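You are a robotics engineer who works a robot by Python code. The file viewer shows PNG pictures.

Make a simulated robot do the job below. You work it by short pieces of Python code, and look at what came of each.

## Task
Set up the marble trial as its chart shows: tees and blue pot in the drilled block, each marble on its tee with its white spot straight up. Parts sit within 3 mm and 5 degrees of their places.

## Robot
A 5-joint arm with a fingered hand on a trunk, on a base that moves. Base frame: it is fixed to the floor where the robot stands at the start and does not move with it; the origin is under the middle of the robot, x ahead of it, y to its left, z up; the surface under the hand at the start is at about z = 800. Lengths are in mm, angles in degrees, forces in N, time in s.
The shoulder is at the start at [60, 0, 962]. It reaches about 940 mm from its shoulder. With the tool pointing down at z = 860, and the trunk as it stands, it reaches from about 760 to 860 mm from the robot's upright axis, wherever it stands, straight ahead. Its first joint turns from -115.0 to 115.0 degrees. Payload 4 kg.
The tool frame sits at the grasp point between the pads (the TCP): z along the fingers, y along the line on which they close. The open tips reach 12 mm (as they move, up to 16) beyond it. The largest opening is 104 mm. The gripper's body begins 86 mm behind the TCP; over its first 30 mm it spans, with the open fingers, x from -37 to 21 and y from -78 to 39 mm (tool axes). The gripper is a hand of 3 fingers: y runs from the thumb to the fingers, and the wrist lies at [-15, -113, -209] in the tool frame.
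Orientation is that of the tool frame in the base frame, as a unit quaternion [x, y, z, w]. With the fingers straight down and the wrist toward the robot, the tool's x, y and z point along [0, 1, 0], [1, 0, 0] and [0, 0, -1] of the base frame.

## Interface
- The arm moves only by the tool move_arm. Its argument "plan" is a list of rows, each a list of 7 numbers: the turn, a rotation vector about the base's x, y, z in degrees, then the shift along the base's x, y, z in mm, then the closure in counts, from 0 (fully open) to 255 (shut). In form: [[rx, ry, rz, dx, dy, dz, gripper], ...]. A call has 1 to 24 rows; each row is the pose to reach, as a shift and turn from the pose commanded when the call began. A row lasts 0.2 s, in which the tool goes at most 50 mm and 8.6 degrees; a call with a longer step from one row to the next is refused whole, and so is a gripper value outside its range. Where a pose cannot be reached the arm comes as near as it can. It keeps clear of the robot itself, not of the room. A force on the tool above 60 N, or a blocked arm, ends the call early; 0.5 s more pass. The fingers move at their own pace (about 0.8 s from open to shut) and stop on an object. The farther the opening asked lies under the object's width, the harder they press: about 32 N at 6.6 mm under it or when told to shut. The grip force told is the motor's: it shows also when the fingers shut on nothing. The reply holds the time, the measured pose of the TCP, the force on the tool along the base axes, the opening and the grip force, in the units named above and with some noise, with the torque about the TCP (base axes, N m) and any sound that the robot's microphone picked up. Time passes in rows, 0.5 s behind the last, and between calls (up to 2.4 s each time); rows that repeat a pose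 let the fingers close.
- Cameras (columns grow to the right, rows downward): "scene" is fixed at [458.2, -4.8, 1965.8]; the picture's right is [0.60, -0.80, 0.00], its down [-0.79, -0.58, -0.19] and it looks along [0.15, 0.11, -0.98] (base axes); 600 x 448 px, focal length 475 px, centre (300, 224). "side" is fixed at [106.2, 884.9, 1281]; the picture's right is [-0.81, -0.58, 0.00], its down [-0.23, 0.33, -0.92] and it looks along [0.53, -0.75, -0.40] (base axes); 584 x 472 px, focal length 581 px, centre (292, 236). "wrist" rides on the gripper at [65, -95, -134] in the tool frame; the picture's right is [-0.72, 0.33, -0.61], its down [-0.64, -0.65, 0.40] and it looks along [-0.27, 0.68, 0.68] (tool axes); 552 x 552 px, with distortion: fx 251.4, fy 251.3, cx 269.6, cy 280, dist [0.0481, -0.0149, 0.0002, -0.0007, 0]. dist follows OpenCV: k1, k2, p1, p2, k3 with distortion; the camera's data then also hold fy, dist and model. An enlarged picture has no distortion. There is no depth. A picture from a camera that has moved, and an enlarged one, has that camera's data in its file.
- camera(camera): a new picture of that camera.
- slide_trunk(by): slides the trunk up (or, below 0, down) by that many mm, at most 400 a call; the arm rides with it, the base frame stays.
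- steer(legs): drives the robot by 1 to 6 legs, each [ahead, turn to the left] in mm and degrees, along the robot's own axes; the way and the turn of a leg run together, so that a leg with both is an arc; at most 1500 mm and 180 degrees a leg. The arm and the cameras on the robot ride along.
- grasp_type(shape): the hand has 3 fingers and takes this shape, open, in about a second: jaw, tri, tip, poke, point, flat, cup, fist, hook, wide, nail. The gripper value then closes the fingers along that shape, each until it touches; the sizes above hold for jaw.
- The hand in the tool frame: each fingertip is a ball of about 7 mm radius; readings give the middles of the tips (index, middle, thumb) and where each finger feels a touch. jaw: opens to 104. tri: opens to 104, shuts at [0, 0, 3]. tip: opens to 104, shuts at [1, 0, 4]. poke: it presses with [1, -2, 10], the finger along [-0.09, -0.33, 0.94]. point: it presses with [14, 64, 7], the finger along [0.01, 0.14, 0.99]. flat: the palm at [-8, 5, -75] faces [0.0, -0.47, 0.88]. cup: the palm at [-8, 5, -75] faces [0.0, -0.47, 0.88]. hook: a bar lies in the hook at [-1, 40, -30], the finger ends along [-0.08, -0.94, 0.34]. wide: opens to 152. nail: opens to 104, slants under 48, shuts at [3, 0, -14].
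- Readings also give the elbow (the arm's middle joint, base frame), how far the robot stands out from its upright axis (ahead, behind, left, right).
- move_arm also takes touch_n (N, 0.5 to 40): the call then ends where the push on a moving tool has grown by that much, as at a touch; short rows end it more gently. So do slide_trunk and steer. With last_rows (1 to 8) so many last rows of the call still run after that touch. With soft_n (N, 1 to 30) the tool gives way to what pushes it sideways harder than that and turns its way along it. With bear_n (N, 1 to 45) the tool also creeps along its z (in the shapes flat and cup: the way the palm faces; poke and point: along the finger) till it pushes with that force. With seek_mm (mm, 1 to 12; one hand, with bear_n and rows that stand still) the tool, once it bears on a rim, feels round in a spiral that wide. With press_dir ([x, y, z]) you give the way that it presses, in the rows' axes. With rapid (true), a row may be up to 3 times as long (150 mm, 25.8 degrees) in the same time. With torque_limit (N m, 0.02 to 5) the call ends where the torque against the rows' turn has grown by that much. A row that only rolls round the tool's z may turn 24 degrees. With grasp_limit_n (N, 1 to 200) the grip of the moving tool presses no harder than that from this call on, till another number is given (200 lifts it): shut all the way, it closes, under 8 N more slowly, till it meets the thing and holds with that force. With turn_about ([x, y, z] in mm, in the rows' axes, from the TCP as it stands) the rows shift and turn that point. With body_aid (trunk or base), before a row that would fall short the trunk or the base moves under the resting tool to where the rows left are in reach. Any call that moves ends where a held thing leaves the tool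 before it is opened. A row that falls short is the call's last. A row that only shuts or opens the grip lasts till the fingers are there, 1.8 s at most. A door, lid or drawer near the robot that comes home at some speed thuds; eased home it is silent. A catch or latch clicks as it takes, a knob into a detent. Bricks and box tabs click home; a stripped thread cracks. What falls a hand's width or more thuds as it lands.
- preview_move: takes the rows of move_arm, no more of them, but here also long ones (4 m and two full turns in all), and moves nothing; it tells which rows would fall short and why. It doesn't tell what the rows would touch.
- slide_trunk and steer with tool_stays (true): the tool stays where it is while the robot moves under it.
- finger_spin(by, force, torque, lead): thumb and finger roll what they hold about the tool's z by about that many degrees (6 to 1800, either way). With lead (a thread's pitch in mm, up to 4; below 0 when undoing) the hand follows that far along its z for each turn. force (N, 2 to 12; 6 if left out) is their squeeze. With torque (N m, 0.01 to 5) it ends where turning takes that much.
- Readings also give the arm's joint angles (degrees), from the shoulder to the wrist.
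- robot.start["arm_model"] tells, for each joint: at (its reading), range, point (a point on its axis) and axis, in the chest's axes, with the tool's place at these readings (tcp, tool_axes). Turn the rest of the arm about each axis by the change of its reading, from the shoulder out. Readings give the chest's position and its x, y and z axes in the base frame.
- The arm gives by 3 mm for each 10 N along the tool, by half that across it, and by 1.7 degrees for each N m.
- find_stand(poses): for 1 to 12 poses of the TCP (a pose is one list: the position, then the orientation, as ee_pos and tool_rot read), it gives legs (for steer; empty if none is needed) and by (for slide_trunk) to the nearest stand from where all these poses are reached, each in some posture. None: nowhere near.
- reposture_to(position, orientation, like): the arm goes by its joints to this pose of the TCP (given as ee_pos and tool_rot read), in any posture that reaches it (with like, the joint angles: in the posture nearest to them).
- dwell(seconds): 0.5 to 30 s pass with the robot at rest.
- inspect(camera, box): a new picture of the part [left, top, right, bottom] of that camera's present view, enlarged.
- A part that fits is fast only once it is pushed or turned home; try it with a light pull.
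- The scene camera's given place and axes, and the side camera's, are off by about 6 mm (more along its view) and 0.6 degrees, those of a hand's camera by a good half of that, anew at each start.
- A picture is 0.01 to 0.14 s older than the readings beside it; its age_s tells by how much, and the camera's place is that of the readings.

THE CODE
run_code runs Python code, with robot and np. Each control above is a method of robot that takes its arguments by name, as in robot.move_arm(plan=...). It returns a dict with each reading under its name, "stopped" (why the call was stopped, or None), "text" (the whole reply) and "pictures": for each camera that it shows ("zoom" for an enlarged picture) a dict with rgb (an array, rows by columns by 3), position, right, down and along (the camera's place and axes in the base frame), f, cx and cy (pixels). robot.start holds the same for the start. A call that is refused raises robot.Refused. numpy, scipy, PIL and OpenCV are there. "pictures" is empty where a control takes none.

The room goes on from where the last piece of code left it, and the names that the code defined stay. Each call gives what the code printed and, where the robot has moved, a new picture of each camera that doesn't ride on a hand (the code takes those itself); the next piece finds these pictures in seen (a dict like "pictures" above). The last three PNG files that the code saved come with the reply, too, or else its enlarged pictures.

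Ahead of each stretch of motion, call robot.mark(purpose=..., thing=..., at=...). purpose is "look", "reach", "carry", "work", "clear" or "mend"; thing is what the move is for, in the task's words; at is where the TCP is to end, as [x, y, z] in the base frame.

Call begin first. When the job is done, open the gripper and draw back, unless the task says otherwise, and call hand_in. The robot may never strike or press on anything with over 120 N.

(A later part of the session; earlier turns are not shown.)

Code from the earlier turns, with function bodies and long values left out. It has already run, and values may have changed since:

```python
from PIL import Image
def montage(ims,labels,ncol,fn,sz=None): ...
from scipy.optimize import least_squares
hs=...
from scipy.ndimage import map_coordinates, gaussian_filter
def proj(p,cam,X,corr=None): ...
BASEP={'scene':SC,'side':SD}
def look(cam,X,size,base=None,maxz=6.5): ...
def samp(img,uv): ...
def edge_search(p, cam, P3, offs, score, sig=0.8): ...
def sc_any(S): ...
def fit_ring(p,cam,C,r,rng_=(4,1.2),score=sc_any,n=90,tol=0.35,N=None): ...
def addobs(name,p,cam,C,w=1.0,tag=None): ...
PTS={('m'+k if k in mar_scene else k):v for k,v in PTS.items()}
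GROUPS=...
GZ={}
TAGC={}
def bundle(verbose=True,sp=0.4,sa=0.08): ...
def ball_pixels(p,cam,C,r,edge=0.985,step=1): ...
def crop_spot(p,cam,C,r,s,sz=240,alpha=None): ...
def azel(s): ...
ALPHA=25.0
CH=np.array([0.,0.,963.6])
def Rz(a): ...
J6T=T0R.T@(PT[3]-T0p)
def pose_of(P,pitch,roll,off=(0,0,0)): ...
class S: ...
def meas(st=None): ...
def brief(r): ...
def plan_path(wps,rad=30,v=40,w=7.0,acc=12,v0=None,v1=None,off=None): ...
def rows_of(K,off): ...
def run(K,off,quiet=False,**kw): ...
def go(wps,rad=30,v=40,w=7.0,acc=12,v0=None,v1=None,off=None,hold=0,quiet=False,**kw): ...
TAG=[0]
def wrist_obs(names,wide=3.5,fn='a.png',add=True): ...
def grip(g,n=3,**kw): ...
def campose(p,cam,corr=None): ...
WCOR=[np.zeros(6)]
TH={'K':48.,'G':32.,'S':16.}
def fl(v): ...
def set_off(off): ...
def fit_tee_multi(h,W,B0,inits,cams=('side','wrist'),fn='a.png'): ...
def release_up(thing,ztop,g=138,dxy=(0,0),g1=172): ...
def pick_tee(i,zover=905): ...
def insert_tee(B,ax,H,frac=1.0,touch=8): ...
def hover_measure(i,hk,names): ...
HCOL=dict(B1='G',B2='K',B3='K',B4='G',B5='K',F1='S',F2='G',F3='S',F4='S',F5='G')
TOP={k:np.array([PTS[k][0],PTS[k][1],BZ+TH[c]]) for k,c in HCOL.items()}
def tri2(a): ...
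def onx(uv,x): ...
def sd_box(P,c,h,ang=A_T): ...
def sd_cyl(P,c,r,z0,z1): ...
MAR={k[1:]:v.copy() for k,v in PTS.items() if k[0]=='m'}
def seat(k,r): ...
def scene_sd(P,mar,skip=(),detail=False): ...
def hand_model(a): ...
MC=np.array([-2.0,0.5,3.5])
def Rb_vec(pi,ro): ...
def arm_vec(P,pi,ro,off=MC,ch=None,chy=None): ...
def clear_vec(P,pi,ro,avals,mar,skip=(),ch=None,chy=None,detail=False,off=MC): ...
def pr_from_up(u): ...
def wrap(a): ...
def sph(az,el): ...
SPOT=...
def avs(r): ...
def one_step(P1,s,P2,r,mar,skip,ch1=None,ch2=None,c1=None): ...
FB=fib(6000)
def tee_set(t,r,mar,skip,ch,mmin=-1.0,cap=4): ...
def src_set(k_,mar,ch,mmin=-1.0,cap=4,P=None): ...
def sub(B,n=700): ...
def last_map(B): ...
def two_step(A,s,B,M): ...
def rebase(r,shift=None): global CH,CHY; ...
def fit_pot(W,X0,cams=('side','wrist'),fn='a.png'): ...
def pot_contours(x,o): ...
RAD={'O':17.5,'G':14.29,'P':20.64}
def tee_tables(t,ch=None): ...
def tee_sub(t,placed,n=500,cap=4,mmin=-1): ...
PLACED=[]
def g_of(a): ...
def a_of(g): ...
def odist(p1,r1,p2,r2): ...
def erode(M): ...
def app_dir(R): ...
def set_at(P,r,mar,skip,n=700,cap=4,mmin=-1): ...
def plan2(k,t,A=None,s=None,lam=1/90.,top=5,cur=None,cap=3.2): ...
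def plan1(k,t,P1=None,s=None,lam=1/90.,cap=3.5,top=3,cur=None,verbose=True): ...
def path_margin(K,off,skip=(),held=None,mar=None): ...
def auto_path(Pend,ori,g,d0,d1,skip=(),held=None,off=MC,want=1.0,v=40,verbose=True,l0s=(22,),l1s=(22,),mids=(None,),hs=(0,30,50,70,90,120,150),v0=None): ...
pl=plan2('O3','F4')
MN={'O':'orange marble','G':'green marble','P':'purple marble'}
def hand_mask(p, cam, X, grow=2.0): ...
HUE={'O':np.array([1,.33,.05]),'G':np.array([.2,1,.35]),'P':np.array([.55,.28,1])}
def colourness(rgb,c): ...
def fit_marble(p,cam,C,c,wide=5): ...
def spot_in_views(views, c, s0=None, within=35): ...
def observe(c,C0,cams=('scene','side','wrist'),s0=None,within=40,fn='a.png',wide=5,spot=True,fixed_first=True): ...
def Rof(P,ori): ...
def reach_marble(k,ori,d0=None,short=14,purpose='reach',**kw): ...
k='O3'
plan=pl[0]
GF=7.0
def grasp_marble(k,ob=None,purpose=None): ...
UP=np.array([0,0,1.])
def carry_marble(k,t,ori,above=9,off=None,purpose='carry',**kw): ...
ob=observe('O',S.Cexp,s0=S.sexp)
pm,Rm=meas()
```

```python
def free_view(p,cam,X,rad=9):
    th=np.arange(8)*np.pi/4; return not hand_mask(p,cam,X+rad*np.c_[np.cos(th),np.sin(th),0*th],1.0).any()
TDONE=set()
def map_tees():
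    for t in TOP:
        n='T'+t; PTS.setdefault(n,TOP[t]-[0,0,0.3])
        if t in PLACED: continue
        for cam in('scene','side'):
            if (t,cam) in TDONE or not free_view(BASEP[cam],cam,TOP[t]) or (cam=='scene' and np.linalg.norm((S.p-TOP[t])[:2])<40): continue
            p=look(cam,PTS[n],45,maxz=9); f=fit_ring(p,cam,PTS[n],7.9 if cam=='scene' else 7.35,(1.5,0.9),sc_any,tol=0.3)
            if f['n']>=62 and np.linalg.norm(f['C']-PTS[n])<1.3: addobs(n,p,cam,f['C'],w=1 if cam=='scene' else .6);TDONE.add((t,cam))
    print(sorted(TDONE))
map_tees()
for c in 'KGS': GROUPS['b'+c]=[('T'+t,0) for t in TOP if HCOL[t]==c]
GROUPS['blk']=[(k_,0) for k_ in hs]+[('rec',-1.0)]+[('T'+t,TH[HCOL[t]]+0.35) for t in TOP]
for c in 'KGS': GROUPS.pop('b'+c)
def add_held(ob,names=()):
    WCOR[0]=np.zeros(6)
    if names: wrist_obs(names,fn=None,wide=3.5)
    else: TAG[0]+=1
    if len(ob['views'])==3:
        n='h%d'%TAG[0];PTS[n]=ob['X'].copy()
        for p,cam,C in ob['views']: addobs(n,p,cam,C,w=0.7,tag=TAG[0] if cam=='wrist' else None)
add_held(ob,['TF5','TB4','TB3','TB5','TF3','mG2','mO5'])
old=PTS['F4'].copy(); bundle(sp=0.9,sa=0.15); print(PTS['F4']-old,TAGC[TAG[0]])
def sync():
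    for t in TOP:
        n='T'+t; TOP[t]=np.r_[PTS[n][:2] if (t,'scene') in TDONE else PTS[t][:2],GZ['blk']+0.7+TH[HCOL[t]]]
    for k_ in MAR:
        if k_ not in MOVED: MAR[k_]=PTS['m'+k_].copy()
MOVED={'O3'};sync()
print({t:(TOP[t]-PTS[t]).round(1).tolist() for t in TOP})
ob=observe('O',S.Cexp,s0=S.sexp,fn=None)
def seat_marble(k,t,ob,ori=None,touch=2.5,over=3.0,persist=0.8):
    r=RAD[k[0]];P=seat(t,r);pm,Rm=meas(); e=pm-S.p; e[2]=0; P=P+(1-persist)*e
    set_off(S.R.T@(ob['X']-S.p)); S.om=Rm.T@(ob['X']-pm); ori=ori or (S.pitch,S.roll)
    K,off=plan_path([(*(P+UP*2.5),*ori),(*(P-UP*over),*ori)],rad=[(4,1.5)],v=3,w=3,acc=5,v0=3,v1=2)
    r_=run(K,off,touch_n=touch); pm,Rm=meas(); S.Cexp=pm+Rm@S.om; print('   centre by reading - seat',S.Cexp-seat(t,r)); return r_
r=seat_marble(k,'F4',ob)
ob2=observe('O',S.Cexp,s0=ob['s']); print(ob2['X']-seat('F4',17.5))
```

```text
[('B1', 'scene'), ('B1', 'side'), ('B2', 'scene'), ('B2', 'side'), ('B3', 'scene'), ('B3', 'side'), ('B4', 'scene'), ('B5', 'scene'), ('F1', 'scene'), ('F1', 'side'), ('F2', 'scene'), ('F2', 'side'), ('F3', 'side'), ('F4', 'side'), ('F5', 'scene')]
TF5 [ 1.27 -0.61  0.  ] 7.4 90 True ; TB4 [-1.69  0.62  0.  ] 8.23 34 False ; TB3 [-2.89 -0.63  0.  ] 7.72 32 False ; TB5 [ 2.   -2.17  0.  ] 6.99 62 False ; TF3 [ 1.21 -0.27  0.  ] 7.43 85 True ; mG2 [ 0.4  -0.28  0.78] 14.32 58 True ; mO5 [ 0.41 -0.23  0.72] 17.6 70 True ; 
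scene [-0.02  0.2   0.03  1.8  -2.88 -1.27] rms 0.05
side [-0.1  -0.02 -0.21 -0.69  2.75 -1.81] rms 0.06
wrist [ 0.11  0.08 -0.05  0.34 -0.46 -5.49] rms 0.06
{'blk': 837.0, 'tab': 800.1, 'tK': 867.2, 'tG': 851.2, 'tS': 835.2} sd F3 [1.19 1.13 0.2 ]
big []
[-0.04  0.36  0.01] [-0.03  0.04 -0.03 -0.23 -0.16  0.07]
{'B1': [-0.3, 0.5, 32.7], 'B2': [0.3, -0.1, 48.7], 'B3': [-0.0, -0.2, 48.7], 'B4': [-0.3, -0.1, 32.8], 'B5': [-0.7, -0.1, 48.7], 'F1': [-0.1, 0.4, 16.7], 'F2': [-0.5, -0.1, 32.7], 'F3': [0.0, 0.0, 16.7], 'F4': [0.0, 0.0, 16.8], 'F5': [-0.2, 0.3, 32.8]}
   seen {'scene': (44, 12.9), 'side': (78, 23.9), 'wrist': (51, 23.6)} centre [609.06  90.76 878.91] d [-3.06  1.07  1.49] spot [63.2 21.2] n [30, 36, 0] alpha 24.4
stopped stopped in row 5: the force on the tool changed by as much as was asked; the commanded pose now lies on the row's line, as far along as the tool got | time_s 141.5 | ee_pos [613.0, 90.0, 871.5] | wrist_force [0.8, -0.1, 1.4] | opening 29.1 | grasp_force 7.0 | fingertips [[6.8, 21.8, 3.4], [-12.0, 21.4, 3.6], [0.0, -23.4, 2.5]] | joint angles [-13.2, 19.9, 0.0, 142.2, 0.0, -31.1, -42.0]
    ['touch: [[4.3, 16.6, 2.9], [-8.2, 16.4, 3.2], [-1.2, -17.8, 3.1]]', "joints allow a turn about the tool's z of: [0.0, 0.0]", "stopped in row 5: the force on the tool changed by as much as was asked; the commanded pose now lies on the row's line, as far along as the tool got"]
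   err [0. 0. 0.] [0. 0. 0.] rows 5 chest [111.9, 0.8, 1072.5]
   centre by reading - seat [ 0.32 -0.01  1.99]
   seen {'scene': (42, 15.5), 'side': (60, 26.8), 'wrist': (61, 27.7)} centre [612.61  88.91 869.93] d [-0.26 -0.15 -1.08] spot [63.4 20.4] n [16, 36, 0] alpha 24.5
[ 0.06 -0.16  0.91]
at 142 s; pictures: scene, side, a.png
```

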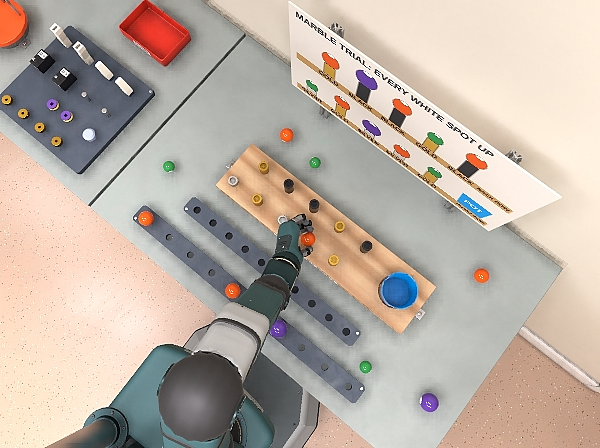

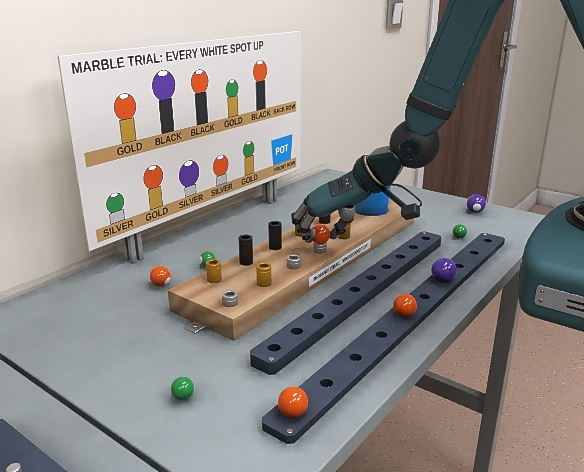

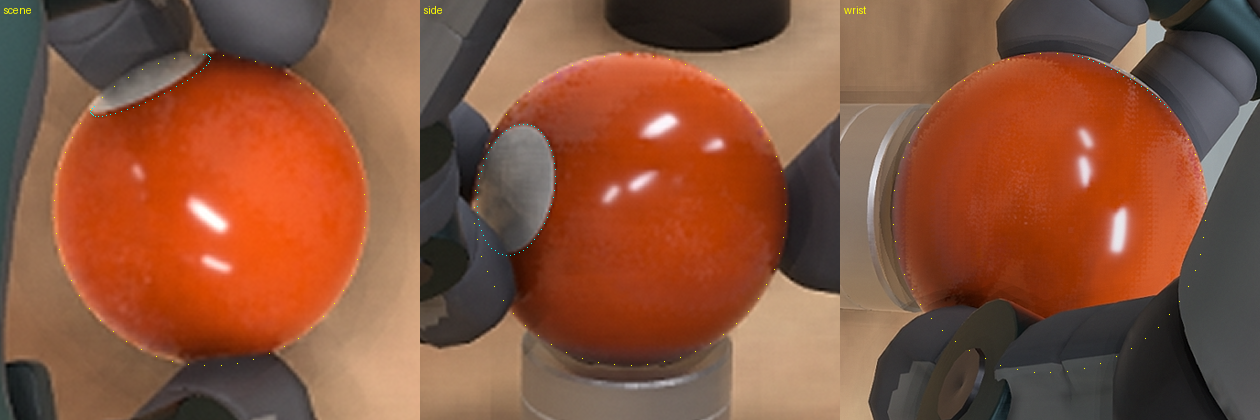

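```python
def open_marble(k,t,extra=13):
    r=RAD[k[0]]; set_off([0,0,0]); robot.mark(purpose='clear',thing=MN[k[0]],at=fl(S.p))
    r_=grip(g_of(r+extra),1,quiet=True); brief(r_); MAR[k]=seat(t,r); MOVED.add(k); return r_
def seat(k,r): return TOP[k]+[0,0,np.sqrt(r*r-7.0**2)+0.1]
r=open_marble(k,'F4')
ob3=observe('O',ob2['X'],s0=ob2['s']); print(ob3['X']-seat('F4',17.5), 'turned by',np.degrees(np.arccos(ob3['s']@ob2['s'])))
SPOT[k]=ob3['s']; MAR[k]=ob3['X']; PLACED.append('F4')
r1=plan1(k,'F4',top=6)
```

```text
stopped None | time_s 142.2 | ee_pos [612.8, 89.8, 869.6] | wrist_force [0.8, 0.0, 0.5] | opening 35.5 | grasp_force 0.1 | fingertips [[5.6, 24.4, 4.7], [-12.2, 24.8, 3.6], [0.5, -25.5, 2.9]] | joint angles [-13.1, 19.9, 0.0, 142.1, 0.0, -31.0, -42.1]
    ["joints allow a turn about the tool's z of: [0.0, 0.0]"]
   seen {'scene': (53, 20.3), 'side': (77, 33.7), 'wrist': (60, 27.5)} centre [612.73  88.78 870.02] d [ 0.12 -0.14  0.09] spot [62.9 21.2] n [28, 48, 0] alpha 24.2
[ 0.18 -0.3   0.22] turned by 0.9227803684226581
   one step ((224.0, -126.0), (134.8, -53.0), 3.6, 4.4, 241)
   one step ((227.0, -126.0), (135.6, -50.1), 4.1, 4.8, 246)
   one step ((227.0, -123.0), (135.6, -47.1), 3.5, 5.3, 244)
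   one step ((227.0, -129.0), (135.5, -53.0), 4.8, 4.2, 248)
   one step ((230.0, -123.0), (136.3, -44.1), 4.0, 5.8, 250)
   one step ((230.0, -126.0), (136.2, -47.1), 4.7, 5.2, 252)
at 142 s; pictures: scene, side, a.png
```

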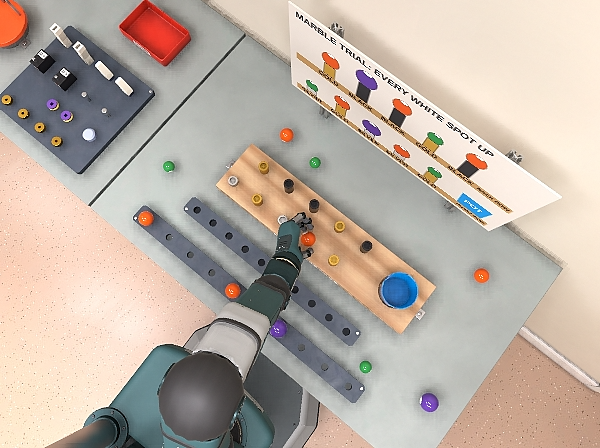

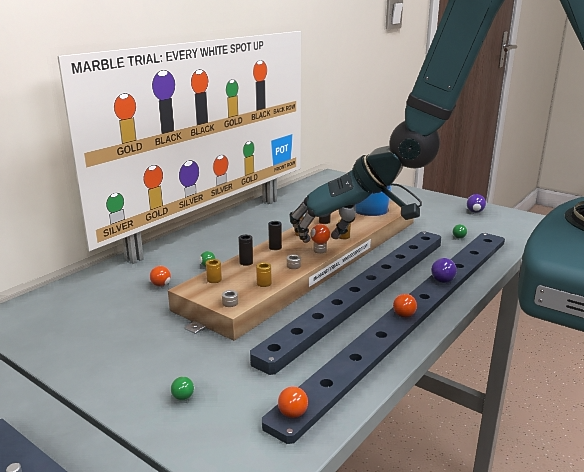

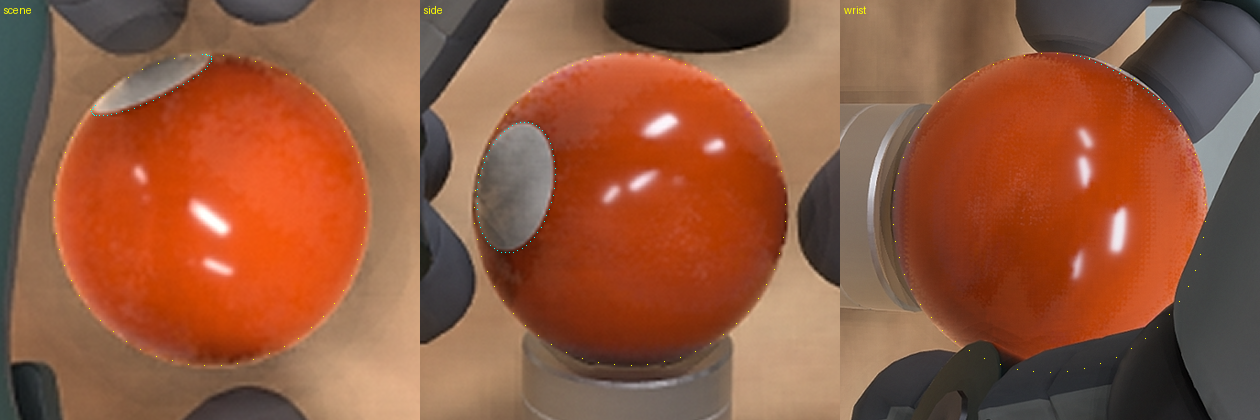

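```python
ALPHA=24.4
def preview(K,off):
    K=np.array(K); idx=np.unique(np.linspace(0,len(K)-1,min(24,len(K))).round().astype(int))
    rows,_=rows_of(K[idx],off); t=robot.preview_move(plan=rows)['text'].split('\n')[0]
    if 'every row' not in t: print('   PREVIEW',t)
    return 'every row' in t
def reach_marble(k,ori,d0=None,short=14,purpose='reach',hold0=0,**kw):
    c=k[0];r=RAD[c];P=MAR[k];set_off(MC); R=Rof(P,ori); d1=app_dir(R); d0=np.array([0,0,1.]) if d0 is None else d0
    skip=kw.pop('skip',(k,))
    K,m=auto_path(P+d1*short,ori,g_of(r+13),d0,d1,skip=skip,**kw)
    assert m>-1.5,'path too tight'
    assert preview(K,MC)
    robot.mark(purpose=purpose,thing=MN[c],at=fl(P-R@MC)); return run(K,MC)
r=robot.dwell(seconds=0.5) if False else None
ori=(227.,-127.)
r=reach_marble(k,ori,d0=app_dir(S.R),l0s=(22,32,45),l1s=(10,22),mids=(None,12,-12),hs=(0,20,40,60),v0=2)
ob=observe('O',MAR[k],s0=SPOT[k]); print(ob['F']['wrist']['C']-MAR[k],ob['F']['wrist']['r'])
```

```text
path (0, 22, 10, None) rows 22 min margin 3.4 at [616.  88. 871. 131. -42. 140.] ends 3.4 7.4
stopped None | time_s 147.1 | ee_pos [612.6, 93.5, 886.3] | wrist_force [-0.2, -0.4, 0.8] | opening 46.5 | grasp_force 0.0 | fingertips [[5.8, 31.0, 4.3], [-11.2, 30.3, 3.9], [-0.4, -32.5, 3.1]] | joint angles [-16.7, 56.6, 0.0, 68.5, 0.0, 101.9, -126.6]
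    ["joints allow a turn about the tool's z of: [0.0, 0.0]"]
   err [-1.54  0.18 -1.05] [-0.21 -0.03 -0.18] rows 22 chest [112.1, 0.8, 1072.5]
   seen {'scene': (67, 26.6), 'side': (20, 1.7), 'wrist': (69, 30.2)} centre [613.27  88.87 868.37] d [ 0.54  0.1  -1.65] spot [64.1 20.4] n [27, 30] alpha 24.3
[ 1.34 -0.96 -0.73] 17.71483823033237
at 147 s; pictures: scene, side, a.png
```

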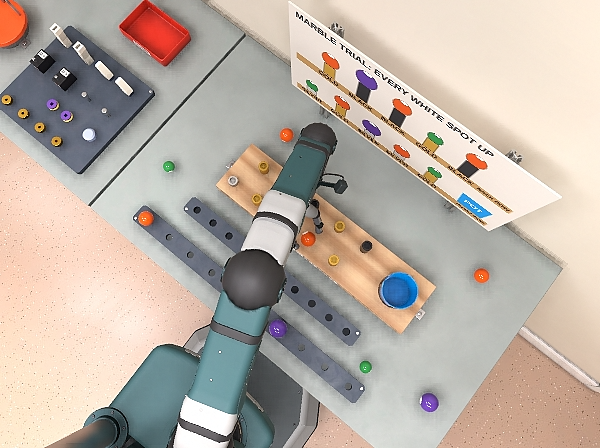

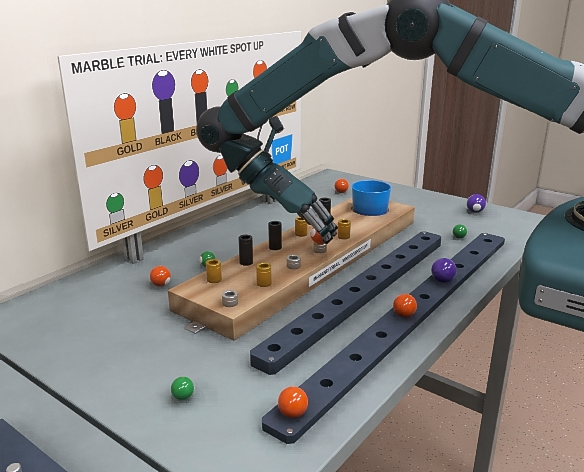

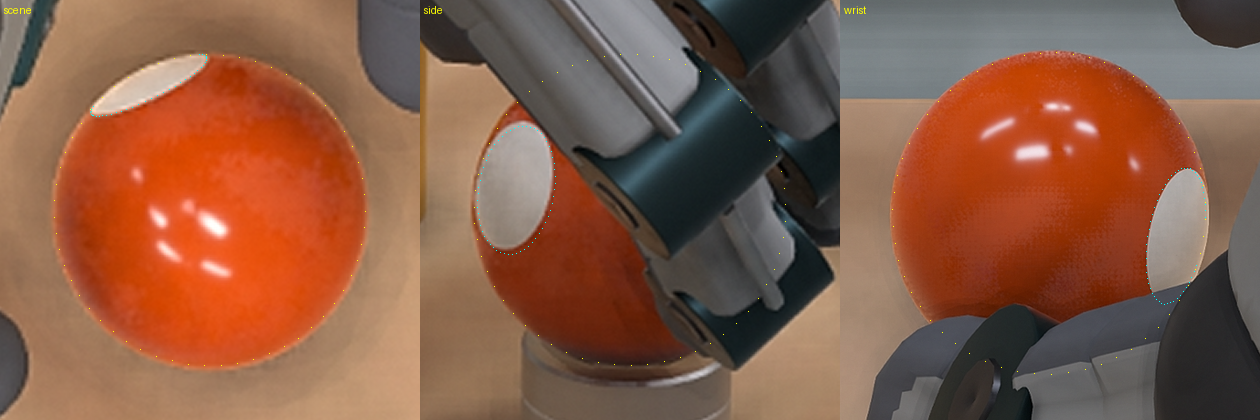

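```python
ON={'O3':'F4'}
def sync():
    for t in TOP:
        n='T'+t; TOP[t]=np.r_[PTS[n][:2] if (t,'scene') in TDONE else PTS[t][:2],GZ['blk']+0.7+TH[HCOL[t]]]
    for k_ in MAR:
        if k_ in ON: MAR[k_]=seat(ON[k_],RAD[k_[0]])
        elif k_ not in MOVED: MAR[k_]=PTS['m'+k_].copy()
def vis_names():
    W=robot.camera(camera='wrist')['pictures']['wrist']; out=[]
    for n in ['T'+t for t in TOP if t not in ON.values()]+['m'+k_ for k_ in MAR if k_ not in MOVED]:
        o,R=campose(W,'wrist'); d=PTS[n]-o
        if np.linalg.norm(d)<450 and (R@d)[2]>0.62*np.linalg.norm(d) and free_view(W,'wrist',PTS[n]) and (n[0]=='m' or -d[2]/np.linalg.norm(d)>0.3): out.append(n)
    return out
add_held(ob,vis_names())
old=PTS['F4'].copy(); bundle(sp=0.9,sa=0.15); print(PTS['F4']-old,TAGC.get(TAG[0])); sync()
ob=observe('O',MAR[k],s0=SPOT[k],fn=None); print(ob['F']['wrist']['C']-MAR[k])
r=grasp_marble(k,ob)
ob=observe('O',MAR[k],s0=SPOT[k]); print('turned by',np.degrees(np.arccos(ob['s']@SPOT[k])))
```

```text
TB3 [ 1.91 -0.8   0.  ] 7.68 87 True ; TB4 [ 1.51 -0.89  0.  ] 7.99 90 True ; TF5 [ 1.38 -0.95  0.  ] 7.99 86 True ; mO2 [ 0.54 -0.56 -0.93] 17.72 89 True ; mP1 [ 0.72 -1.09 -0.69] 20.99 88 True ; 
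scene [-0.04  0.2   0.03  2.25 -3.2  -2.21] rms 0.05
side [-0.1  -0.02 -0.21 -1.22  2.56 -2.29] rms 0.07
wrist [ 0.1   0.07 -0.04  0.74 -0.82 -5.08] rms 0.06
{'blk': 837.0, 'tab': 800.1, 'tK': 867.2, 'tG': 851.2, 'tS': 835.2} sd F3 [0.51 0.57 0.2 ]
big []
[ 0.77 -0.11 -0.01] [-0.03 -0.02  0.03  0.14 -0.13  0.16]
   seen {'scene': (66, 25.3), 'side': (20, 1.7), 'wrist': (68, 29.4)} centre [613.88  88.62 869.96] d [ 0.57 -0.34  0.16] spot [64.  20.5] n [28, 30] alpha 24.3
[ 0.4  -0.68 -0.23]
   residual [-0.12 -1.16 -0.6 ] in tool [ 0.54 -0.33  1.15] force [0.1, -0.5, 0.2]
stopped None | time_s 149.5 | ee_pos [613.9, 87.6, 873.3] | wrist_force [-0.6, 0.2, 0.2] | opening 29.3 | grasp_force 7.2 | fingertips [[5.6, 22.9, 3.8], [-10.4, 22.0, 4.0], [-0.5, -21.9, 2.9]] | joint angles [-16.1, 57.8, 0.0, 68.6, 0.0, 100.6, -127.0]
    ['mean force: [0.23, 0.02, 0.04]', 'touch: [[3.8, 17.6, 3.4], [-8.6, 16.4, 3.7], [0.3, -16.4, 2.5]]', "joints allow a turn about the tool's z of: [0.0, 0.0]"]
   seen {'scene': (47, 19.6), 'side': (16, 0.9), 'wrist': (66, 29.4)} centre [611.84  89.16 869.97] d [-1.47  0.2   0.17] spot [64.3 19.4] n [10, 30] alpha 24.4
turned by 2.2721642997364393
at 150 s; pictures: scene, side, a.png
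```

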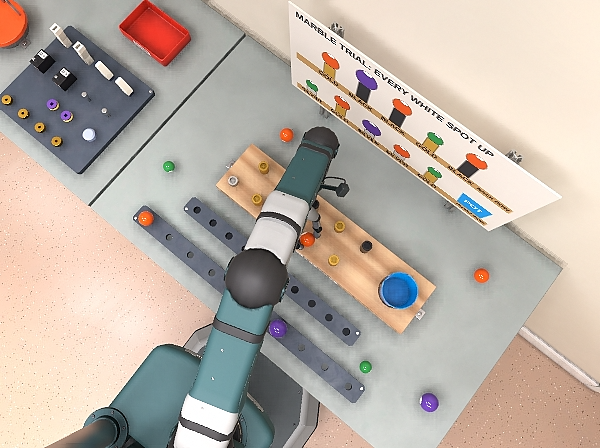

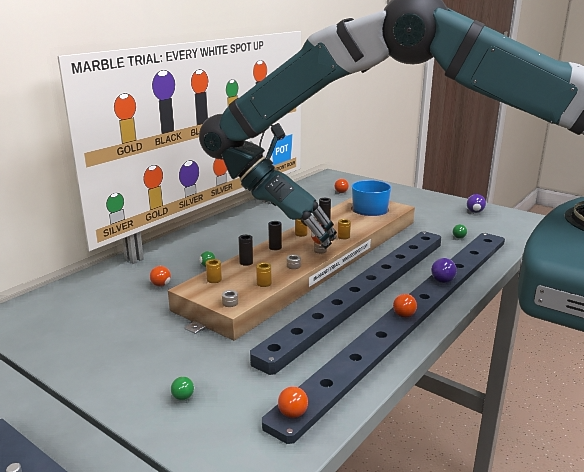

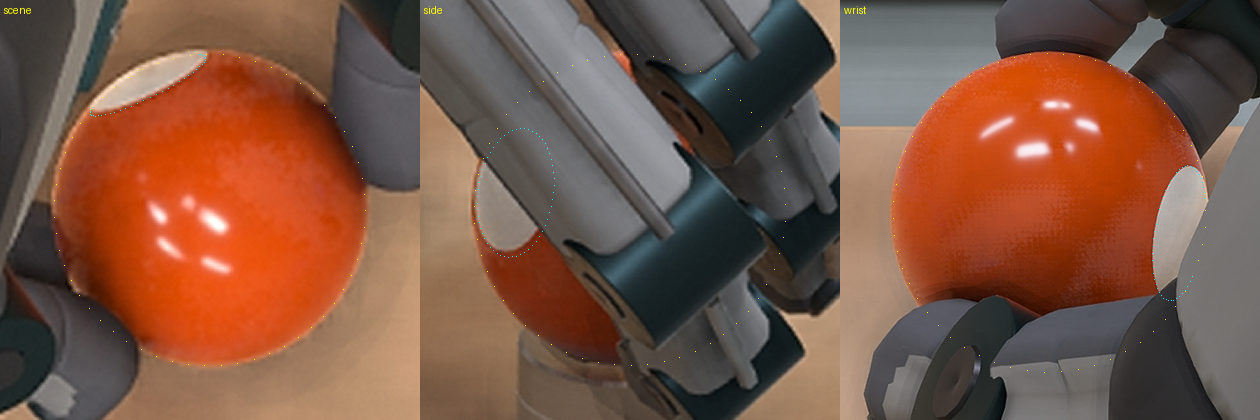

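```python
def up_ori(s,t,r,near=None):
    # hand pose that brings the spot (world direction s now) straight up
    pm,Rm=meas(); st=(S.R if near is None else Rm).T@s; pi,ro=pr_from_up(st); c=[(float(pi[0]),float(ro[0])),(float(360-pi[0]),float(wrap(ro[0]+180)))]
    ref=near or (S.pitch,S.roll); return min(c,key=lambda o:odist(*o,*ref))
SPOT[k]=ob['s']; S.Rpick=meas()[1]
ori=up_ori(ob['s'],'F4',17.5,near=(135,-50)); print(ori,clear_vec(seat('F4',17.5),*ori,avs(17.5),MAR,(k,),detail=True)[::3])
def carry_marble(k,t,ori,above=8,off=None,purpose='carry',**kw):
    c=k[0];r=RAD[c];P=seat(t,r);set_off(MC+[0.5,-0.5,-0.7] if off is None else off)
    K,m=auto_path(P+UP*above,ori,255,UP,UP,skip=(k,),held=r,off=S.off,**kw)
    assert m>-1.5,'path too tight'
    assert preview(K,S.off)
    R=Rof(P,ori);robot.mark(purpose=purpose,thing=MN[c],at=fl(P-R@S.off)); r_=run(K,S.off)
    pm,Rm=meas(); S.sexp=Rm@S.Rpick.T@SPOT[k]; S.Cexp=pm+Rm@S.off; print('   expected spot',azel(S.sexp)); return r_
r=carry_marble(k,'F4',ori,purpose='work',l0s=(16,24,35),l1s=(8,16),mids=(None,12,-12),hs=(0,20,40))
ob=observe('O',S.Cexp,s0=S.sexp); print(ob['X']-seat('F4',17.5))
```

```text
(133.15217683134404, -51.73168932998819) (array([4.26]), [('joint', array([5.26]))])
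   path (0, 16, 8, None) rows 21 min margin 3.6 at [ 615.   88.  871.  227. -127.  255.] ends 3.6 6.4
stopped None | time_s 154.2 | ee_pos [608.8, 90.8, 878.9] | wrist_force [0.3, -0.2, -0.7] | opening 29.3 | grasp_force 6.9 | fingertips [[6.3, 22.4, 3.8], [-10.4, 22.0, 4.0], [-0.5, -21.9, 2.9]] | joint angles [-14.1, 17.9, 0.0, 141.8, 0.0, -26.6, -51.5]
    ['touch: [[3.5, 18.6, 3.9], [-9.2, 17.5, 4.1], [0.4, -16.7, 3.2]]', "joints allow a turn about the tool's z of: [0.0, 0.0]"]
   err [-2.29  0.07 -0.33] [ 0.23 -0.07 -0.14] rows 21 chest [111.9, 0.7, 1072.5]
   expected spot [-106.1   89.8]
   seen {'scene': (59, 19.7), 'side': (47, 22.5), 'wrist': (64, 29.4)} centre [612.17  89.91 877.25] d [ 1.15  0.88 -0.21] spot [150.9  88.5] n [71, 38, 30] alpha 24.5
[-1.14  0.95  7.45]
at 154 s; pictures: scene, side, a.png
```

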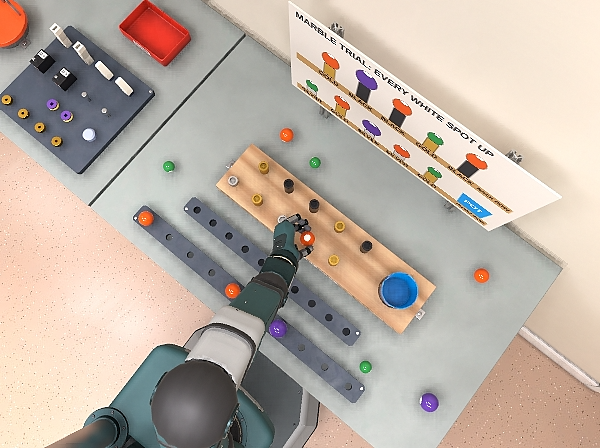

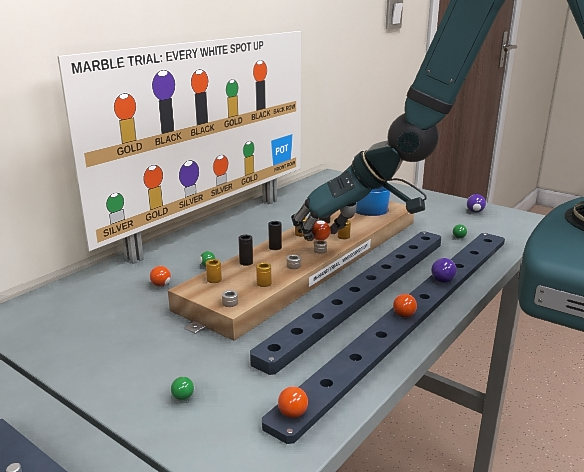

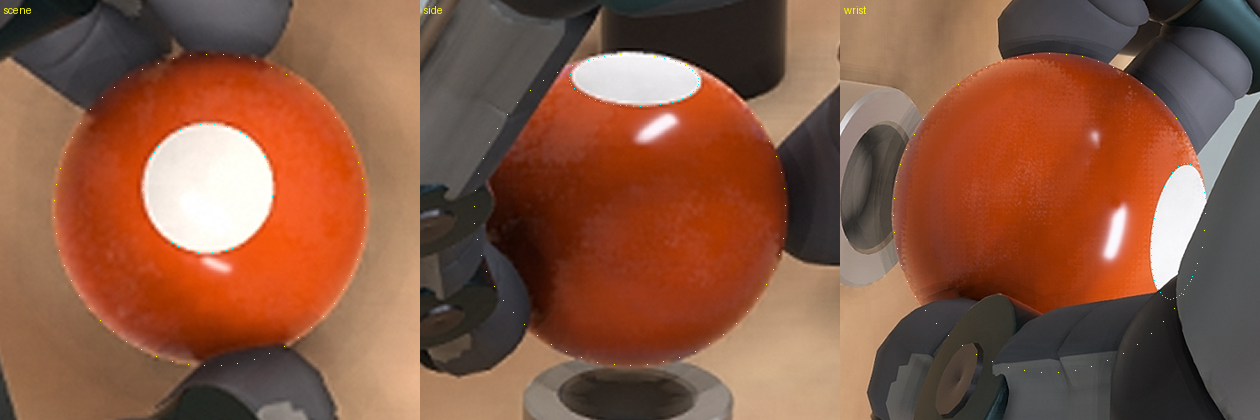

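```python
def tilt(s): return round(float(np.degrees(np.arccos(np.clip(s[2],-1,1)))),1)
def open_marble(k,t,extra=13):
    r=RAD[k[0]]; set_off([0,0,0]); robot.mark(purpose='clear',thing=MN[k[0]],at=fl(S.p))
    r_=grip(g_of(r+extra),3,quiet=True); print('   opening',r_['opening'],'force',r_['wrist_force']); MAR[k]=seat(t,r); MOVED.add(k); ON[k]=t; return r_
def finish(k,t,ob,final=True,ori=None,tol=3.0):
    c=k[0];r=RAD[c]
    if final: ori=up_ori(ob['s'],t,r); print('   trim to',np.round(ori,1),'margin',clear_vec(seat(t,r),*ori,avs(r),MAR,(k,))[0])
    R0_=meas()[1]; seat_marble(k,t,ob,ori); sx=meas()[1]@R0_.T@ob['s'] if ob['s'] is not None else None
    o2=observe(c,S.Cexp,s0=sx,fn='b.png',wide=3.5); d=o2['X']-seat(t,r); print('   seated offset',d, 'tilt',tilt(o2['s']) if o2['s'] is not None else None)
    if np.linalg.norm(d[:2])>(1.2 if final else 2.0) or d[2]>1.6 or (final and tilt(o2['s'])>tol): print('   NOT RELEASED'); return o2,False
    open_marble(k,t); o3=observe(c,seat(t,r),s0=o2['s'] if o2['s'] is not None else sx,wide=3); print('   released offset',o3['X']-seat(t,r),'tilt',tilt(o3['s']) if o3['s'] is not None else None)
    SPOT[k]=o3['s'] if o3['s'] is not None else sx
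    return o3,True
o3,ok=finish(k,'F4',ob)
```

```text
trim to [134.3 -50.3] margin [4.97]
stopped stopped in row 4: the force on the tool changed by as much as was asked; the commanded pose now lies on the row's line, as far along as the tool got | time_s 155.7 | ee_pos [611.0, 90.3, 871.4] | wrist_force [0.4, 0.6, 0.4] | opening 29.3 | grasp_force 6.9 | fingertips [[6.3, 22.4, 3.8], [-10.4, 22.0, 4.0], [-0.5, -21.9, 2.9]] | joint angles [-13.8, 19.3, 0.0, 140.9, 0.0, -26.1, -50.1]
    ['touch: [[3.8, 17.2, 4.6], [-9.1, 17.3, 3.3], [-1.7, -16.7, 3.2]]', "joints allow a turn about the tool's z of: [0.0, 0.0]", "stopped in row 4: the force on the tool changed by as much as was asked; the commanded pose now lies on the row's line, as far along as the tool got"]
   err [0. 0. 0.] [0. 0. 0.] rows 4 chest [111.8, 0.8, 1072.4]
   centre by reading - seat [ 1.    0.4  -0.13]
   seen {'scene': (63, 22.9), 'side': (38, 16.8), 'wrist': (62, 27.0)} centre [613.39  88.84 870.03] d [-0.92 -0.52  0.37] spot [173.9  88.8] n [71, 37, 31] alpha 24.4
   seated offset [ 0.08 -0.12  0.24] tilt 1.2
   opening 45.9 force [1.1, -0.8, 0.0]
   seen {'scene': (74, 34.8), 'side': (82, 25.1), 'wrist': (76, 29.8)} centre [613.12  88.6  869.97] d [-0.19 -0.36  0.17] spot [154.   88.2] n [70, 37, 39] alpha 24.5
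   released offset [-0.19 -0.36  0.17] tilt 1.8
at 157 s; pictures: scene, side, b.png, a.png
```

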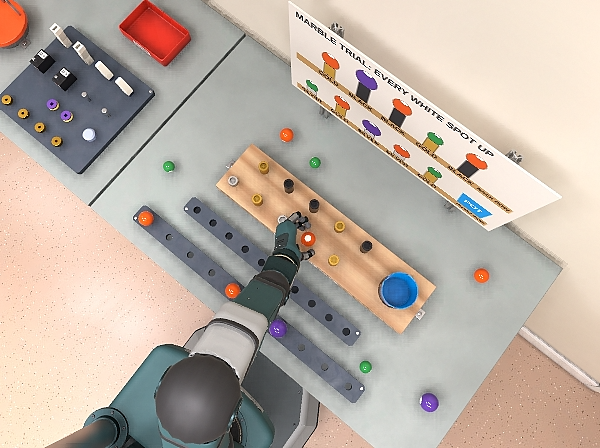

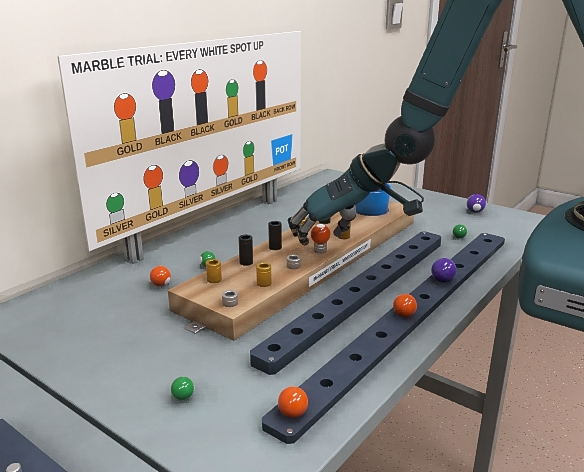

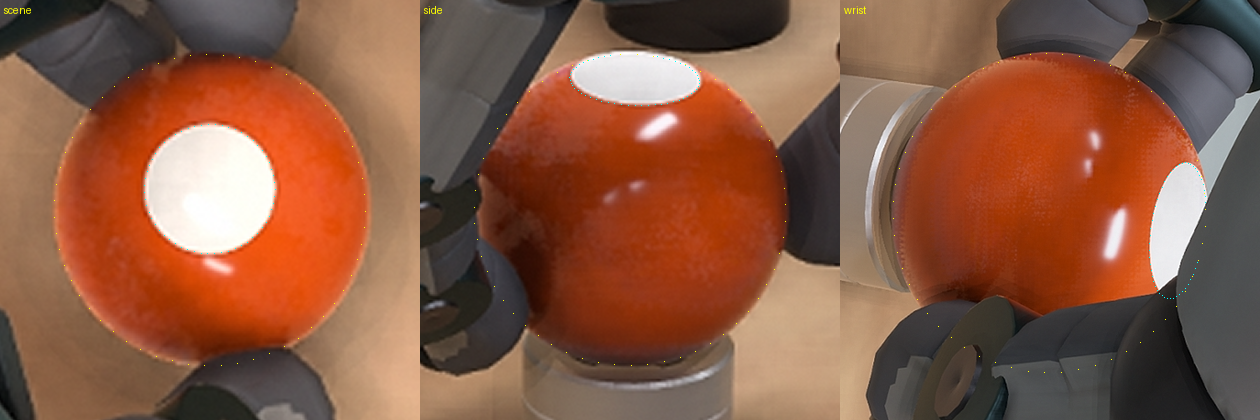

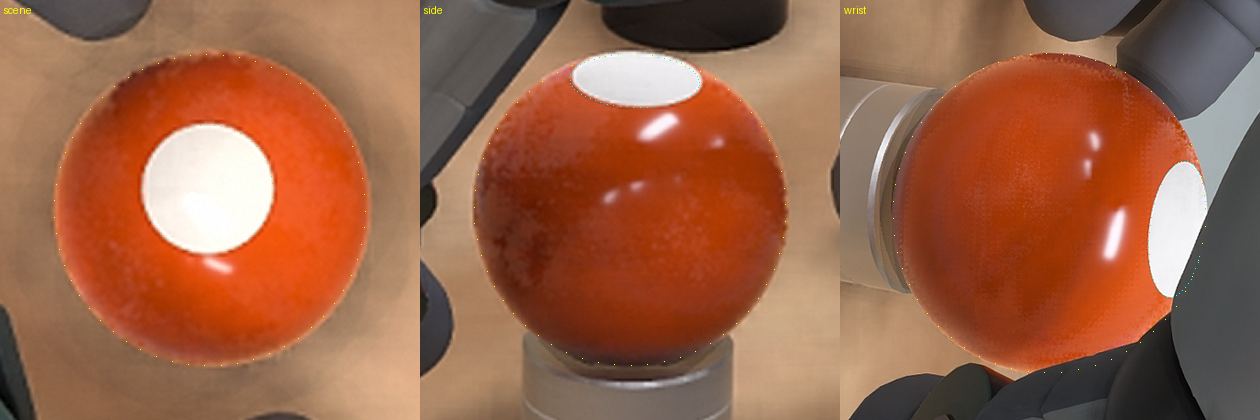

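```python
p=look('scene',MAR['G1'],40,maxz=12); f=fit_marble(p,'scene',MAR['G1'],'G'); print(f['n'],f['C']-MAR['G1'])
ims=[crop_spot(p,'scene',f['C'],RAD['G'],sph(a,e),420) for a,e in((-98,-11),(-100,-20),(-100,-25))]; montage(ims,['a','b','c'],3,'a.png')
for k_,t in (('G2','B4'),('G2','F5'),('G1','B4'),('G1','F5'),('G3','B4'),('G3','F1')):
    print(k_,t); plan1(k_,t,top=1); plan2(k_,t,top=2)
```

```text
93 [-0.02  0.02 -0.  ]
G2 B4
   one step ((155.0, -3.0), (81.6, 46.5), -1.9, -23.1, 140)
   [(137.0, 27.0), (104.0, 60.0), (137.0, 39.0), (104.0, 60.0)] m [1.9 2.1 1.8 2.1] mid spot [34.1 51. ] effort 149
   [(137.0, 27.0), (104.0, 60.0), (140.0, 36.0), (107.0, 57.0)] m [1.9 2.1 1.7 2.1] mid spot [34.1 51. ] effort 154
G2 F5
   one step ((155.0, -3.0), (81.6, 46.5), -1.9, -22.5, 140)
   [(146.0, -12.0), (131.0, -15.0), (236.0, -126.0), (134.0, -45.0)] m [1.2 1.5 1.2 1.4] mid spot [54.9 15.8] effort 314
   [(137.0, -33.0), (131.0, -36.0), (236.0, -126.0), (131.0, -51.0)] m [1.2 1.4 1.2 0.8] mid spot [53.5 10.3] effort 281
G1 B4
   one step ((239.0, 126.0), (108.8, 62.1), 0.0, 1.0, 350)
   [(221.0, -162.0), (149.0, 15.0), (125.0, -48.0), (104.0, 60.0)] m [2.4 2.4 2.3 2.1] mid spot [119.2  -8.5] effort 382
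   [(221.0, -159.0), (149.0, 18.0), (125.0, -48.0), (104.0, 60.0)] m [2.3 2.1 2.3 2.1] mid spot [118.7  -8.5] effort 384
G1 F5
   one step ((218.0, 147.0), (97.5, 85.8), -0.6, -2.7, 349)
   [(239.0, 126.0), (134.0, 45.0), (161.0, 6.0), (134.0, 27.0)] m [0.  0.3 0.  1.7] mid spot [31.8 61. ] effort 277
   [(239.0, 126.0), (137.0, 42.0), (161.0, 3.0), (131.0, 27.0)] m [0.  1.3 0.1 0. ] mid spot [33.9 57.3] effort 279
G3 B4
   one step ((110.0, 66.0), (211.6, 85.3), -1.9, -7.5, 222)
   [(137.0, 21.0), (143.0, -24.0), (110.0, 57.0), (131.0, -39.0)] m [2.8 2.7 2.7 2.9] mid spot [-129.9    8.1] effort 253
   [(137.0, 21.0), (143.0, -21.0), (107.0, 60.0), (134.0, -36.0)] m [2.8 3.  2.6 3. ] mid spot [-132.4    6.8] effort 254
G3 F1
   one step ((110.0, 66.0), (211.6, 85.3), -1.9, -7.5, 222)
   [(137.0, 21.0), (143.0, -24.0), (110.0, 57.0), (131.0, -39.0)] m [2.8 2.7 2.7 2.9] mid spot [-99.5   8.1] effort 253
   [(137.0, 21.0), (146.0, -18.0), (107.0, 60.0), (134.0, -36.0)] m [2.8 2.7 2.6 3. ] mid spot [-104.2    7.9] effort 251
at 157 s; pictures: a.png
```

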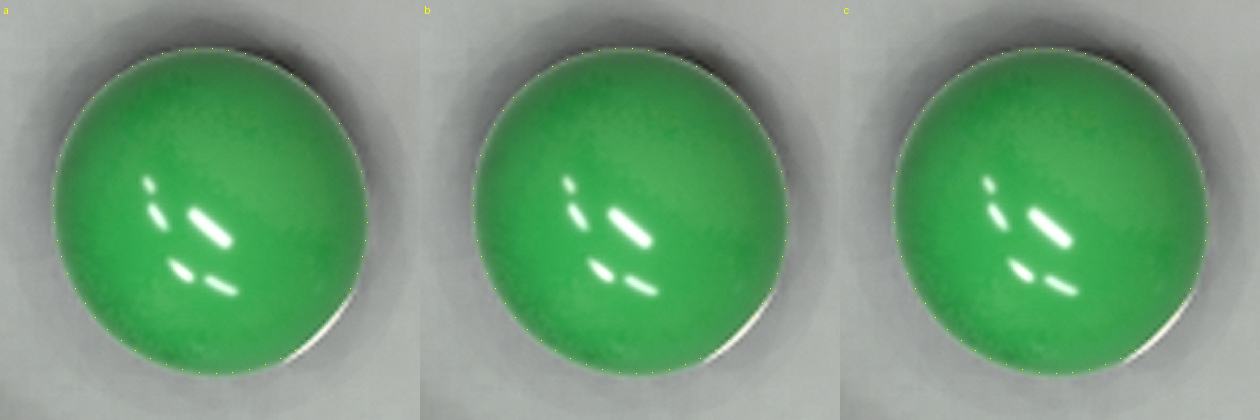

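```python
def leave_and_reach(prev,k,ori,**kw):
    a=dict(d0=app_dir(S.R),skip=(k,prev),l0s=(28,40),l1s=(22,35),v0=2); a.update(kw)
    r=reach_marble(k,ori,**a); WCOR[0]=np.zeros(6)
    ob=observe(k[0],MAR[k],s0=SPOT[k] if SPOT[k][2]>-0.9 else None); print('   wrist delta',ob['F']['wrist']['C']-MAR[k]); return ob
k='G2';t='B4';plan=[(137.0, 27.0), (104.0, 60.0), (137.0, 39.0), (104.0, 60.0)]
ob=leave_and_reach('O3',k,plan[0])
assert np.linalg.norm(ob['F']['wrist']['C']-MAR[k])<3 and ob['F']['wrist']['n']>30
r=grasp_marble(k,ob)
ob=observe('G',MAR[k],s0=SPOT[k],fn='b.png')
```

```text
path (30, 40, 22, None) rows 16 min margin 1.3 at [703. 147. 908. 136.  -9. 156.] ends 5.0 8.4
stopped None | time_s 160.4 | ee_pos [788.9, 195.4, 830.9] | wrist_force [-0.8, -0.9, 0.1] | opening 41.0 | grasp_force 0.1 | fingertips [[5.4, 27.7, 3.6], [-11.1, 28.0, 4.0], [0.0, -28.2, 2.6]] | joint angles [-15.0, 44.9, 0.0, 99.4, 0.0, -7.4, 27.0]
    ["joints allow a turn about the tool's z of: [0.0, 0.0]"]
   err [ 0.85  0.8  -1.12] [-0.   -0.19  0.12] rows 16 chest [111.8, 0.8, 1072.5]
   seen {'scene': (0, 0.0), 'side': (44, 13.7), 'wrist': (52, 14.2)} centre [788.7  196.49 814.7 ] d [-0.8   0.66  0.41] spot [66.5 10. ] n [39, 2] alpha 24.3
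   wrist delta [-1.1   0.14 -0.71]
   residual [ 0.19  0.25 -1.2 ] in tool [-0.12  0.11  1.23] force [-0.2, -0.1, 0.6]
stopped None | time_s 162.6 | ee_pos [788.0, 197.0, 816.6] | wrist_force [0.0, -0.3, -0.2] | opening 22.2 | grasp_force 4.7 | fingertips [[6.3, 18.9, 3.9], [-11.4, 17.4, 4.1], [-0.3, -20.3, 3.1]] | joint angles [-15.2, 46.7, 0.0, 99.0, 0.0, -8.8, 27.1]
    ['mean force: [0.11, -0.03, 0.23]', 'touch: [[3.8, 13.2, 4.2], [-9.1, 12.2, 2.9], [-0.4, -15.0, 3.3]]', "joints allow a turn about the tool's z of: [0.0, 0.0]"]
   seen {'scene': (11, 0.3), 'side': (41, 13.0), 'wrist': (50, 20.2)} centre [787.73 195.34 814.18] d [-1.76 -0.49 -0.11] spot [68.3 11.7] n [40, 13] alpha 24.4
at 163 s; pictures: scene, side, a.png, b.png
```

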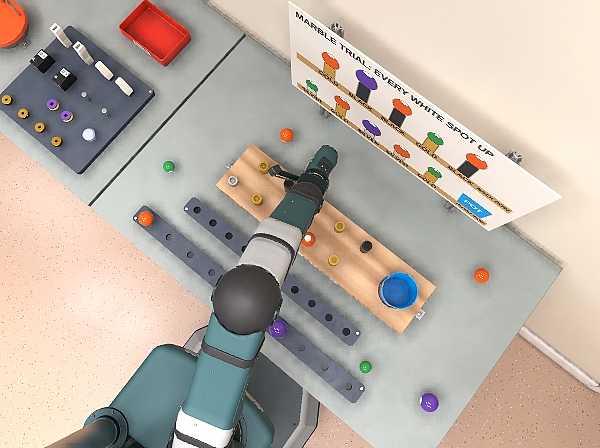

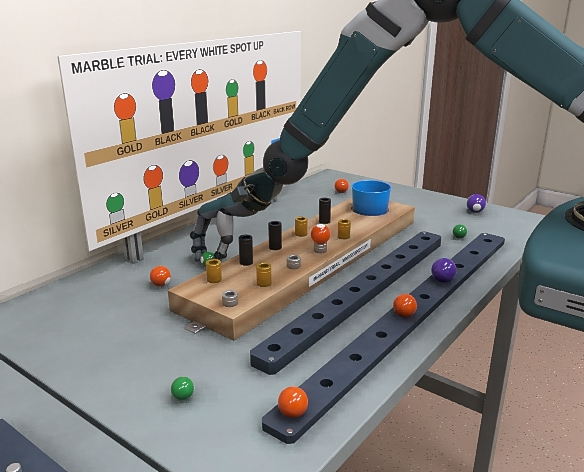

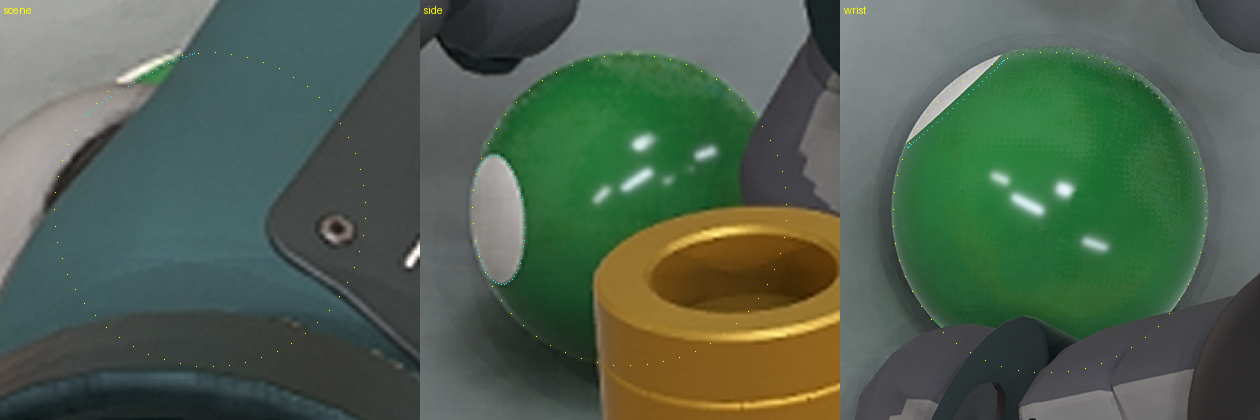

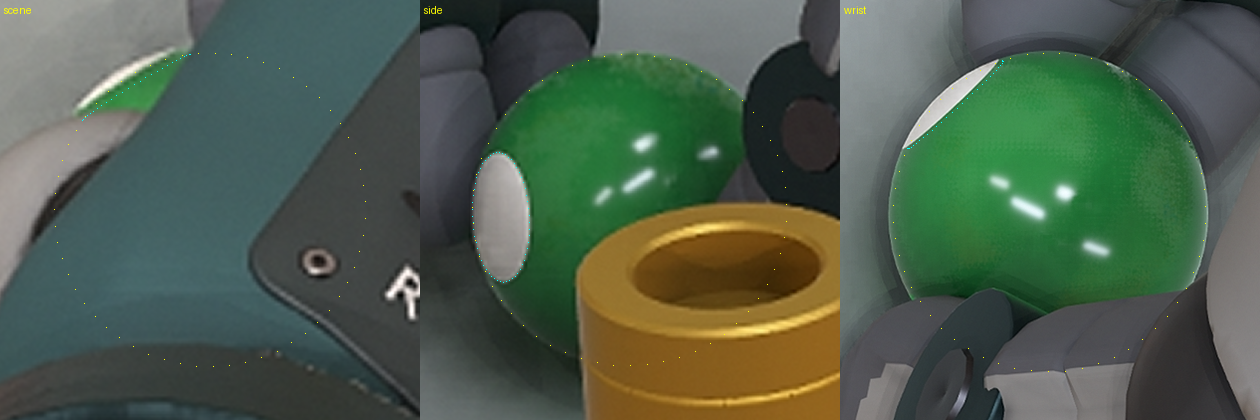

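```python
SPOT[k]=ob['s']
r=carry_marble(k,t,plan[1],l0s=(35,55),l1s=(22,35))
ob=observe('G',S.Cexp,s0=S.sexp); print(ob['X']-seat(t,RAD['G']))
p=look('side',S.p+[-90,0,30],380);Image.fromarray(p['rgb']).save('b.png')
```

```text
path (30, 35, 22, None) rows 13 min margin 1.9 at [787. 196. 815. 137.  27. 255.] ends 1.9 7.6
stopped None | time_s 165.7 | ee_pos [680.6, 46.5, 891.7] | wrist_force [0.2, -0.7, -0.3] | opening 21.0 | grasp_force 7.1 | fingertips [[5.9, 16.8, 4.2], [-11.4, 17.4, 4.1], [-0.3, -20.3, 3.1]] | joint angles [-1.0, 39.8, 0.0, 140.2, 0.0, -75.9, 60.1]
    ['touch: [[3.9, 12.9, 4.0], [-9.4, 13.0, 3.4], [-1.1, -13.4, 2.9]]', "joints allow a turn about the tool's z of: [0.0, 0.0]"]
   err [-1.08  0.27 -1.14] [0.04 0.12 0.03] rows 13 chest [111.9, 0.8, 1072.5]
   expected spot [37.7 54.4]
   seen {'scene': (25, 6.8), 'side': (55, 14.5), 'wrist': (40, 8.6)} centre [681.83  45.7  889.05] d [-0.41 -1.54 -0.03] spot [38.1 54.1] n [57, 35, 19] alpha 24.1
[-1.49 -1.26  6.84]
at 166 s; pictures: scene, side, a.png, b.png
```

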